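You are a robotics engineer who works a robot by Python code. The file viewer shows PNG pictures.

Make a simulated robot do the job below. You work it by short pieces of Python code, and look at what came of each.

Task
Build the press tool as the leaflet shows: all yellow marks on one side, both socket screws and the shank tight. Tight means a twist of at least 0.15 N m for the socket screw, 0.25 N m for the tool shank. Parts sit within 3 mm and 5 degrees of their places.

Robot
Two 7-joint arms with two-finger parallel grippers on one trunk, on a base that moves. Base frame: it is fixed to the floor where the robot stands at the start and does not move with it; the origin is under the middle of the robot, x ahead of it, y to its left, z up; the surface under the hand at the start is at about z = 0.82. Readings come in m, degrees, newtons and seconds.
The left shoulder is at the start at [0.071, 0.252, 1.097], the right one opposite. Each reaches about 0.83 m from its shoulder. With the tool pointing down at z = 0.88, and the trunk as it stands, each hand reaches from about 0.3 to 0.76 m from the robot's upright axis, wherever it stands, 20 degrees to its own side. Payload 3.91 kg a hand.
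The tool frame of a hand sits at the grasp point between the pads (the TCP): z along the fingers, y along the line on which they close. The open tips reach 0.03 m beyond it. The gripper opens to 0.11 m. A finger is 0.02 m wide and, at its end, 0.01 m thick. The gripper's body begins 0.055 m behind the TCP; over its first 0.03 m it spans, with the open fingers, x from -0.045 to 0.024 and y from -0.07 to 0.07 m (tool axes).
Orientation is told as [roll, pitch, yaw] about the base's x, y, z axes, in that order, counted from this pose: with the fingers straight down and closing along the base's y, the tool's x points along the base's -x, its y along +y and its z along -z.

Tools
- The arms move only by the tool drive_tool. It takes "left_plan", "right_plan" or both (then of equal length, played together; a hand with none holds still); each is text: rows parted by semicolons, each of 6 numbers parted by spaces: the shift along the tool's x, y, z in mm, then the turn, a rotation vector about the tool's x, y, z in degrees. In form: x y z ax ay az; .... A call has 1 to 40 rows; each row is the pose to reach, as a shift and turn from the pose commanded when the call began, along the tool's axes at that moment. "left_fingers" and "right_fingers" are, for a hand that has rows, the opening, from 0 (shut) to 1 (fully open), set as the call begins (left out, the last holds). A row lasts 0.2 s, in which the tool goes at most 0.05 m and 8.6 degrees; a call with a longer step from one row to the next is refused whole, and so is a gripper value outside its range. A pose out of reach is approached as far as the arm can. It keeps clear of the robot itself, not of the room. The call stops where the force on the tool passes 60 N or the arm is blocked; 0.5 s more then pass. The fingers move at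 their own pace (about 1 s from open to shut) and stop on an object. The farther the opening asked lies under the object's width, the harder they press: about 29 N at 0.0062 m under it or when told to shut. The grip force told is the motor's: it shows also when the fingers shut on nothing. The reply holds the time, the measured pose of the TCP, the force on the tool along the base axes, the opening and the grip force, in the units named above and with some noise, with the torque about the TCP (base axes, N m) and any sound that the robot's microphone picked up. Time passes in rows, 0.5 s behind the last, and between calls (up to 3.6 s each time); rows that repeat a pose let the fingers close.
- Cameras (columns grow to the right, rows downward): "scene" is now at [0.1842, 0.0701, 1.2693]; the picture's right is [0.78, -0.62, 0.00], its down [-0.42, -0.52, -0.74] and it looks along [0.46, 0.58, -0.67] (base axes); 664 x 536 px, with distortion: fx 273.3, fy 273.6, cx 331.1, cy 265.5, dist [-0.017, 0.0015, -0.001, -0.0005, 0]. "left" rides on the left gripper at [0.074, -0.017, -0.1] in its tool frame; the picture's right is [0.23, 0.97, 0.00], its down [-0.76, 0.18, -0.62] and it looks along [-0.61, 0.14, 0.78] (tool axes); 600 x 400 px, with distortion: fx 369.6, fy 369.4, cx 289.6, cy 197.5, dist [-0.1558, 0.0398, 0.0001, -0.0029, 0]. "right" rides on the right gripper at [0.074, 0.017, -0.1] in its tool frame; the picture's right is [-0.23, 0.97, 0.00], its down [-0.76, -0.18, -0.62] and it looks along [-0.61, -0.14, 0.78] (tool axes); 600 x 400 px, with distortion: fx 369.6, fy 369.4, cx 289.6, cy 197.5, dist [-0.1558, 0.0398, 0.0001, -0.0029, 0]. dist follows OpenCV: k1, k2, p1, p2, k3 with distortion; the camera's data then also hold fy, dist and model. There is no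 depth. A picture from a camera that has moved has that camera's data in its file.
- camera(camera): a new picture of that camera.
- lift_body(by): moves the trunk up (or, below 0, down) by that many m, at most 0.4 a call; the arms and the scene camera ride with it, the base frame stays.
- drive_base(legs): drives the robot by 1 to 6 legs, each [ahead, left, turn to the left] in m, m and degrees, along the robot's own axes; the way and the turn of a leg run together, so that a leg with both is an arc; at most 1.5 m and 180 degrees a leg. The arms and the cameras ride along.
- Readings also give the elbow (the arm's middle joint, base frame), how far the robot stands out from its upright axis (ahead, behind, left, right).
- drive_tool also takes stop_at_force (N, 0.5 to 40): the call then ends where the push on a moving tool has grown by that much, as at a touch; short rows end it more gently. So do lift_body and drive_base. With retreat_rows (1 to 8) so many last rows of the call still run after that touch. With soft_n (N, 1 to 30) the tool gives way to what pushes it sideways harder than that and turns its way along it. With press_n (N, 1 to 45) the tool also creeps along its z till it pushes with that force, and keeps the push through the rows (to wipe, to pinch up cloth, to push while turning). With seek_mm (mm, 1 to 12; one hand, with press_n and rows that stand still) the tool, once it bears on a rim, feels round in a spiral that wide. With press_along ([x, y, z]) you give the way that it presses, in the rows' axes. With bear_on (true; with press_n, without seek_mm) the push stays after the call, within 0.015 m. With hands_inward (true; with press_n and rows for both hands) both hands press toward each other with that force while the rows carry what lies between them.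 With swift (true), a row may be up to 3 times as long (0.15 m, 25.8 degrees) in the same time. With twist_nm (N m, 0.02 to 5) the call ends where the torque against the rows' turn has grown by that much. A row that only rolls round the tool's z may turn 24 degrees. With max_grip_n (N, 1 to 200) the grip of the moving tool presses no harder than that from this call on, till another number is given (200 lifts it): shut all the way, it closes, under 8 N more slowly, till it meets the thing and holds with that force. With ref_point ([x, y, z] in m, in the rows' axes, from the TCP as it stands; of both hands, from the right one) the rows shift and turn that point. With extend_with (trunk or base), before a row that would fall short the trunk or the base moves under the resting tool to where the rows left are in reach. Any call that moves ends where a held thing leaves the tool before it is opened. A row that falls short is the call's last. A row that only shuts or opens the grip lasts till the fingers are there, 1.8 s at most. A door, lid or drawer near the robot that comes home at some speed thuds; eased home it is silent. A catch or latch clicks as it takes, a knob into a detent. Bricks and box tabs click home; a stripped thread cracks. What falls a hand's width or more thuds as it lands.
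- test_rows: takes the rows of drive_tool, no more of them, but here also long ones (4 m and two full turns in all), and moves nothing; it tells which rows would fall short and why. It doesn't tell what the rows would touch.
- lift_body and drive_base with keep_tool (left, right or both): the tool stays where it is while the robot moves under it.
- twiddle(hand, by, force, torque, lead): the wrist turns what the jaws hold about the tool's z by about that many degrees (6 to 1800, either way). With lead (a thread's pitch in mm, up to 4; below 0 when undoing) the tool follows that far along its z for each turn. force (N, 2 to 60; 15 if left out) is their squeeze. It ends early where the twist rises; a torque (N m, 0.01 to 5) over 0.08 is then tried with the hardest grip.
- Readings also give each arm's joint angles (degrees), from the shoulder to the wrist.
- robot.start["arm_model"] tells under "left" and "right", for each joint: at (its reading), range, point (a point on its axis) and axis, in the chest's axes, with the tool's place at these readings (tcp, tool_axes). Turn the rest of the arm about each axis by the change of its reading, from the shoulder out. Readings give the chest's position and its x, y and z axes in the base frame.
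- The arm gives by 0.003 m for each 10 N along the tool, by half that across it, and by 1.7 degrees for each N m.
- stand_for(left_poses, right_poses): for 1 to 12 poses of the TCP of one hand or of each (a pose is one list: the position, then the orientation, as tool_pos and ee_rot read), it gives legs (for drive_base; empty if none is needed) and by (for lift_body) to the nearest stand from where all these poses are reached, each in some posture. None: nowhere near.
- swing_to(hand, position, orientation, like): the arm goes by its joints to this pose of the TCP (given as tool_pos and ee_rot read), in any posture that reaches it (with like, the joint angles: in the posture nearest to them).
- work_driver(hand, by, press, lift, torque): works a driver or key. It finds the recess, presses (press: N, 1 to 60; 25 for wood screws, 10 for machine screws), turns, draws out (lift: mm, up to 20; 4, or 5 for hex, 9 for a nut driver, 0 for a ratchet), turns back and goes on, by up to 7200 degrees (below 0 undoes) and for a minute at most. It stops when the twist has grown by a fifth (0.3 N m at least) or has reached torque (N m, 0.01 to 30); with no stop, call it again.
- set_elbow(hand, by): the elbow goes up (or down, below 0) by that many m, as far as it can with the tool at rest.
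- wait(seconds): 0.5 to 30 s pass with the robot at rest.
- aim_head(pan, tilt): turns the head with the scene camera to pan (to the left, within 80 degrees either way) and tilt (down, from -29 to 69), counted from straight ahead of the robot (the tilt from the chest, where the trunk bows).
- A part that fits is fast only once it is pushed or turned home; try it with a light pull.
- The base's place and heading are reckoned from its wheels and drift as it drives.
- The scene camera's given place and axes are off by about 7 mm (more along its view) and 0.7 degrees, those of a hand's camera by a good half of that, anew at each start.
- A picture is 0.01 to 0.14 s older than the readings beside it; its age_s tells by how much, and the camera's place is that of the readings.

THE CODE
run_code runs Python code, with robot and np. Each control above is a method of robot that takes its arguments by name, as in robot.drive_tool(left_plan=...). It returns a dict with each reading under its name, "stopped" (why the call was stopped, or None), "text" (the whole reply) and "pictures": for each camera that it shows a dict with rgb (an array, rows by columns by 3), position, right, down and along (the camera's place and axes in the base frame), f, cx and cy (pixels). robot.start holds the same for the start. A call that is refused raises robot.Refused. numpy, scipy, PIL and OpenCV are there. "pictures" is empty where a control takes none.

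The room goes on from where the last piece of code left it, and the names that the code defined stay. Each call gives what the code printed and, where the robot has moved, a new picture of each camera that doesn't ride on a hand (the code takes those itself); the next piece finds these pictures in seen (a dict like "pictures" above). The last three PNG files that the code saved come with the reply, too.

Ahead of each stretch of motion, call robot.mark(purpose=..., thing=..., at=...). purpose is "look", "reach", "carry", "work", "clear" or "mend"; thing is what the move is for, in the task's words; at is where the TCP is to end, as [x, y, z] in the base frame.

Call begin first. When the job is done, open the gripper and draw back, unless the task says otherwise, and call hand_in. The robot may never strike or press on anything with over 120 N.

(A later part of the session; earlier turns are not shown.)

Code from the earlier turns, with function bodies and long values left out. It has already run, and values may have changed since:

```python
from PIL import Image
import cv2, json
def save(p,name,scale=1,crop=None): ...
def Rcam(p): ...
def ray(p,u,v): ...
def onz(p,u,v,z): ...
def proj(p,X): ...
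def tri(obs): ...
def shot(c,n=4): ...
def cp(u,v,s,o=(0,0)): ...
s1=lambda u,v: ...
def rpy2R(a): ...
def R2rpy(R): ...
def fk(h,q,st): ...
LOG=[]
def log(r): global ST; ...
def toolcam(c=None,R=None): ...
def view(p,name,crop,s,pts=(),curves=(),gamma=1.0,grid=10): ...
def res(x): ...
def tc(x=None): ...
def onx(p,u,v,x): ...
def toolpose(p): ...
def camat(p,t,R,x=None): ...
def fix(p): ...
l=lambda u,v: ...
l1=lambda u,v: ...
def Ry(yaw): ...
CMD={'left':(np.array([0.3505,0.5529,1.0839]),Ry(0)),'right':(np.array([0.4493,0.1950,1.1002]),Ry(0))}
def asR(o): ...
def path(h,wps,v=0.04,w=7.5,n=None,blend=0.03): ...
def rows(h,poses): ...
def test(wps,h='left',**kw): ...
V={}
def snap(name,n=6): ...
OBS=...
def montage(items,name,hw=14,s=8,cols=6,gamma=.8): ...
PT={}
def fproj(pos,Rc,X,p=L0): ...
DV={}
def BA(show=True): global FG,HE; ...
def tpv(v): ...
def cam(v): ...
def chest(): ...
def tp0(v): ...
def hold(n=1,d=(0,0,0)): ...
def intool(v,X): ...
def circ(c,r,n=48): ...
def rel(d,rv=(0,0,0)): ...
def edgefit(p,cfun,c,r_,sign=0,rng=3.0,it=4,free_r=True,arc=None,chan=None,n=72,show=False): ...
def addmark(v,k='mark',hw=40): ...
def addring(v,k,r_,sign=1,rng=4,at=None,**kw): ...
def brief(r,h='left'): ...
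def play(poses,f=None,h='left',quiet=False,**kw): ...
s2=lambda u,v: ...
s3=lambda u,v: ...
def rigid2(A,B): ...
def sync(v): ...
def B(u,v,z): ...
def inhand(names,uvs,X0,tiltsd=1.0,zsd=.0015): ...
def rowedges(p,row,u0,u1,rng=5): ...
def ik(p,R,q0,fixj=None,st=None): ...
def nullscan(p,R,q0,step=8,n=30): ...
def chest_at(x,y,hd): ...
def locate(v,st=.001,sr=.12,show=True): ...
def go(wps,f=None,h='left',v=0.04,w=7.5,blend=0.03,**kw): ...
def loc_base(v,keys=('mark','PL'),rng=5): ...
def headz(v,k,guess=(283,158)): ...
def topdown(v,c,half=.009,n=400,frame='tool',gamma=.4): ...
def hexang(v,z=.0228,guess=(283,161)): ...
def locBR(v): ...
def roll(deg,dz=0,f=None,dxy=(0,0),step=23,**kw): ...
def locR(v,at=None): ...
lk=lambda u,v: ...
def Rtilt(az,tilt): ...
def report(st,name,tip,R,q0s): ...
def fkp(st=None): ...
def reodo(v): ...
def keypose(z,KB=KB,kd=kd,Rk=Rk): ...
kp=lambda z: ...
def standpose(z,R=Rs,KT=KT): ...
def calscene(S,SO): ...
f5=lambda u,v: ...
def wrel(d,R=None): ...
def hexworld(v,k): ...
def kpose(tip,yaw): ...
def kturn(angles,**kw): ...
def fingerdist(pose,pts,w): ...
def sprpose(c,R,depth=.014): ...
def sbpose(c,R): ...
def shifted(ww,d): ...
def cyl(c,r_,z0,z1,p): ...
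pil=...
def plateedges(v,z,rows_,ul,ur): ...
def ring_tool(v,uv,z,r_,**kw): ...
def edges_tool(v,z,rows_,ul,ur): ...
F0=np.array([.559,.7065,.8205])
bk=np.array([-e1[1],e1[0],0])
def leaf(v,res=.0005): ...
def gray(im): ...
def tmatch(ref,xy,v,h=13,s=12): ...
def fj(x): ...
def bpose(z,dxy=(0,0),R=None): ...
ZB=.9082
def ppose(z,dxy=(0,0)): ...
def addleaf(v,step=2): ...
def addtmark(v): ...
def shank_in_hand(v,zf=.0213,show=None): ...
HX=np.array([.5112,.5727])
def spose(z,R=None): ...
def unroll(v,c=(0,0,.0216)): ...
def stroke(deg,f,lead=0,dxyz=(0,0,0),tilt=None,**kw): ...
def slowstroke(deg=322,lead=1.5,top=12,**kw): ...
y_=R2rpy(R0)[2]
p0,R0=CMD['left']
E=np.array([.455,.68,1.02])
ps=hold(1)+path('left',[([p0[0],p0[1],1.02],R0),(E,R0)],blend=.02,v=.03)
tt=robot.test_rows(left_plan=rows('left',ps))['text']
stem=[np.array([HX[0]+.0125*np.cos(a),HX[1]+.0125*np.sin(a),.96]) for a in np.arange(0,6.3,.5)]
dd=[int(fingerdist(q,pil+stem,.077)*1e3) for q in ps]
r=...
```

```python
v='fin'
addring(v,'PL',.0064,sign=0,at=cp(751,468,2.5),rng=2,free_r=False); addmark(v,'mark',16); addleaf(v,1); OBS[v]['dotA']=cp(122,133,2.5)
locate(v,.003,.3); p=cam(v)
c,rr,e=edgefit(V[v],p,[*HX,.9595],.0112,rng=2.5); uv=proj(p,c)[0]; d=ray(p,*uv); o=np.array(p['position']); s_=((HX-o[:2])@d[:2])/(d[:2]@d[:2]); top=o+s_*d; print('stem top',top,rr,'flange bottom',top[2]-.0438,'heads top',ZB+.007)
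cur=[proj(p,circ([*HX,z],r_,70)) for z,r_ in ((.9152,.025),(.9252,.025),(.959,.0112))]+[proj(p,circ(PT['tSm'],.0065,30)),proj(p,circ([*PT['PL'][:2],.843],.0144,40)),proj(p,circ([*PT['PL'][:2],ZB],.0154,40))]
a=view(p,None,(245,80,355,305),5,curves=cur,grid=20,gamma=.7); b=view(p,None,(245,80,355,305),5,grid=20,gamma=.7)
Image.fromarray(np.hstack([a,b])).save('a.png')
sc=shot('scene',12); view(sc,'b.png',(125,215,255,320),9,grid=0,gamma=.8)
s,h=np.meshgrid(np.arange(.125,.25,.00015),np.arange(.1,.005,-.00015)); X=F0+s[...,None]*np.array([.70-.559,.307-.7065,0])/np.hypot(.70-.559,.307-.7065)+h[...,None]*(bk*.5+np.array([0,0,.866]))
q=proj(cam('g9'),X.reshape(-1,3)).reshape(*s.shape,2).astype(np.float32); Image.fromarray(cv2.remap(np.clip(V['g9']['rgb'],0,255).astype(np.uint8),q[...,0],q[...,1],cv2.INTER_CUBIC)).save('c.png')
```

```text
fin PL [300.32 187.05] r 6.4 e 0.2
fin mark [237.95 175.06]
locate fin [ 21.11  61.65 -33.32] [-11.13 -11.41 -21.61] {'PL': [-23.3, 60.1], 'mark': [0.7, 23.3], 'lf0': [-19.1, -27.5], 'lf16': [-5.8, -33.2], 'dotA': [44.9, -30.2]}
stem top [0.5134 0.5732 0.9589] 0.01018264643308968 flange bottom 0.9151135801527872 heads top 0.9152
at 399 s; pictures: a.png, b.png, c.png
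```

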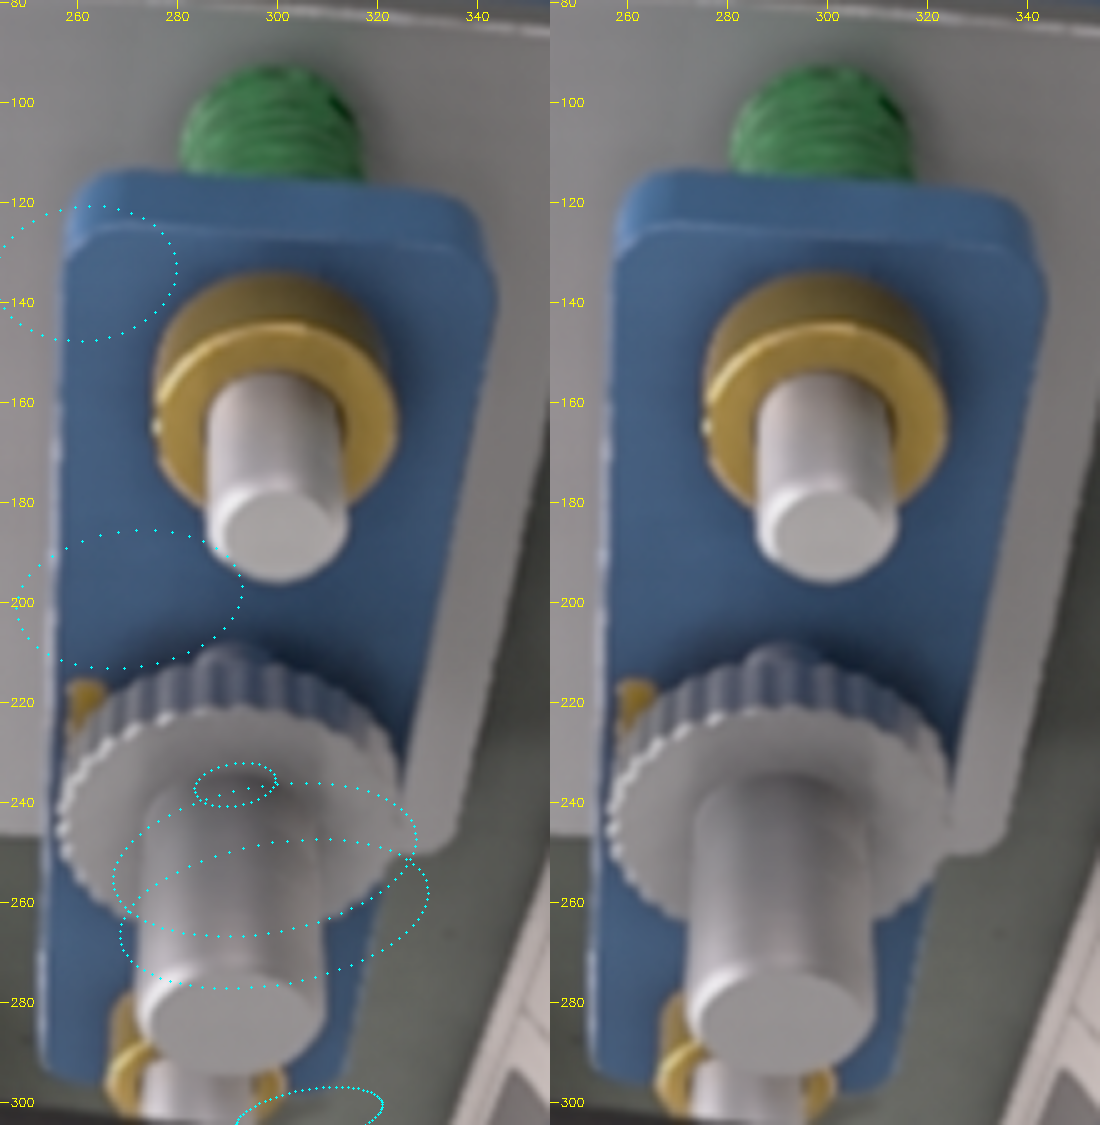

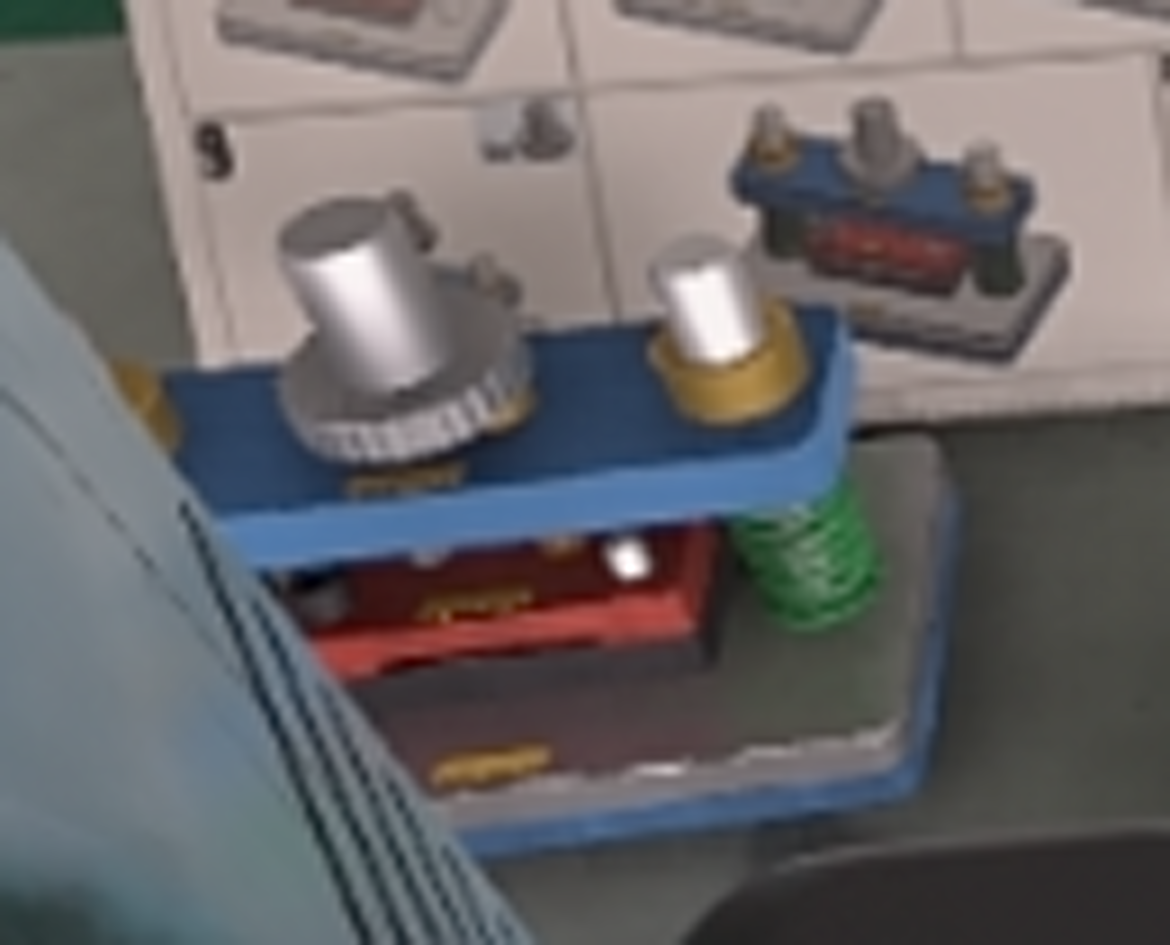

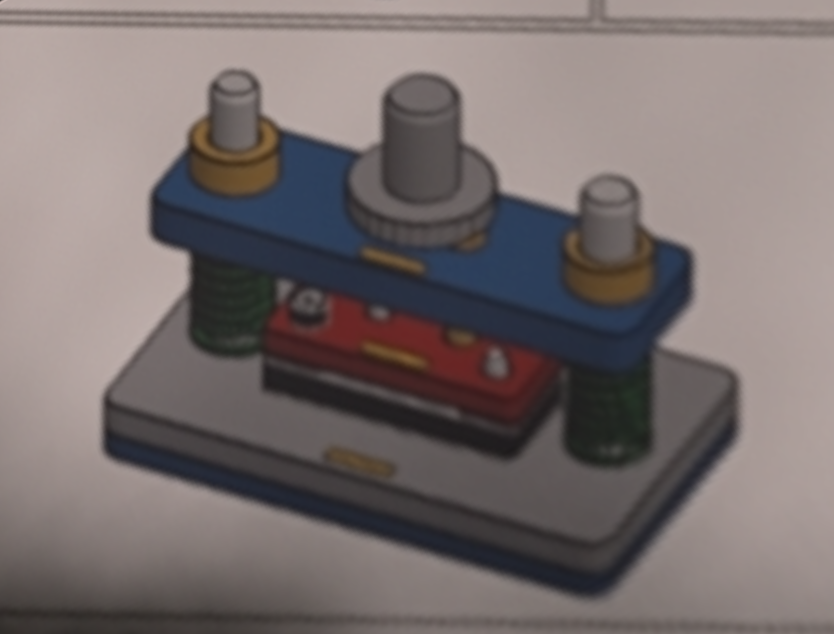

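```python
v='fin'; OBS[v].pop('dotA'); DV[v]=DV['b4']; locate(v,.003,.3); p=cam(v)
def zon(uv,xy):
    d=ray(p,*uv); o=np.array(p['position']); return o+d*((np.array(xy)-o[:2])@d[:2])/(d[:2]@d[:2])
c,rr,e=edgefit(V[v],p,[*HX,.9595],.0112,rng=2.5); top=zon(proj(p,c)[0],HX); print('stem top',top,rr,'flange bottom',top[2]-.0438,'heads top',ZB+.007)
for nm,xy,z,r_,arc in (('plate top at bush',PT['PL'][:2],ZB,.0154,(200,340)),('spring foot',PT['PL'][:2],.843,.0146,(200,340)),('flange top',HX,.9252,.0248,(-10,50)),('silver foot',PT['tSm'][:2],ZB,.0065,(220,320))):
    c,rr,e=edgefit(V[v],p,[*xy,z],r_,rng=2.5,arc=arc,free_r=False); print(nm,zon(proj(p,c)[0],xy),np.round(xy,4))
cur=[proj(p,circ([*HX,z],r_,70)) for z,r_ in ((.9152,.025),(.9252,.025),(.959,.0112))]+[proj(p,circ(PT['tSm'],.0065,30)),proj(p,circ([*PT['PL'][:2],.843],.0144,40)),proj(p,circ([*PT['PL'][:2],ZB],.0154,40))]
view(p,'a.png',(245,80,355,305),6,curves=cur,grid=20,gamma=.7)
```

```text
locate fin [ 0.89  0.52 -0.07] [ 0.04  0.04 -0.14] {'PL': [0.1, 0.0], 'mark': [-0.0, -0.1], 'lf0': [-0.1, 0.1], 'lf16': [0.0, 0.0]}
stem top [0.5113 0.5727 0.9606] 0.012629306142971225 flange bottom 0.9168150068156203 heads top 0.9152
plate top at bush [0.4859 0.636  0.9104] [0.4861 0.6361]
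spring foot [0.4873 0.6368 0.8435] [0.4861 0.6361]
flange top [0.5118 0.573  0.9261] [0.5112 0.5727]
silver foot [0.5052 0.5865 0.9093] [0.5057 0.5867]
at 399 s; pictures: a.png
```

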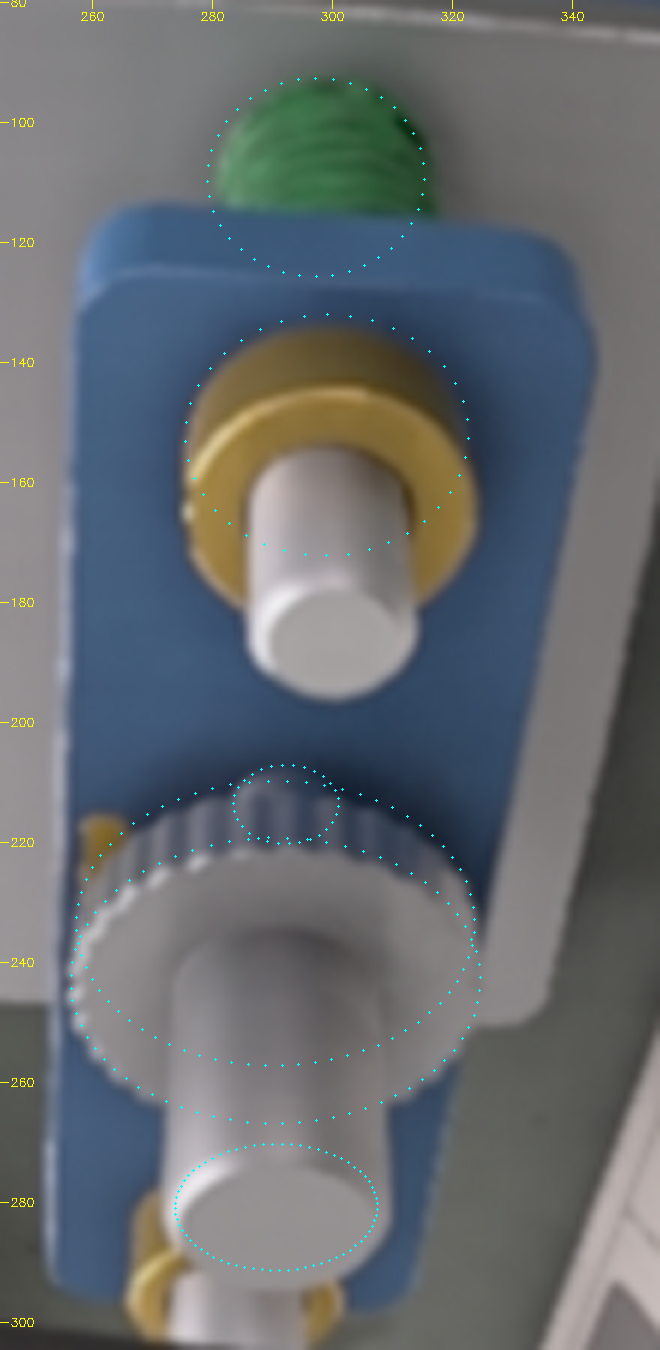

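Request:
hand_in()

```text
Handed in.
```

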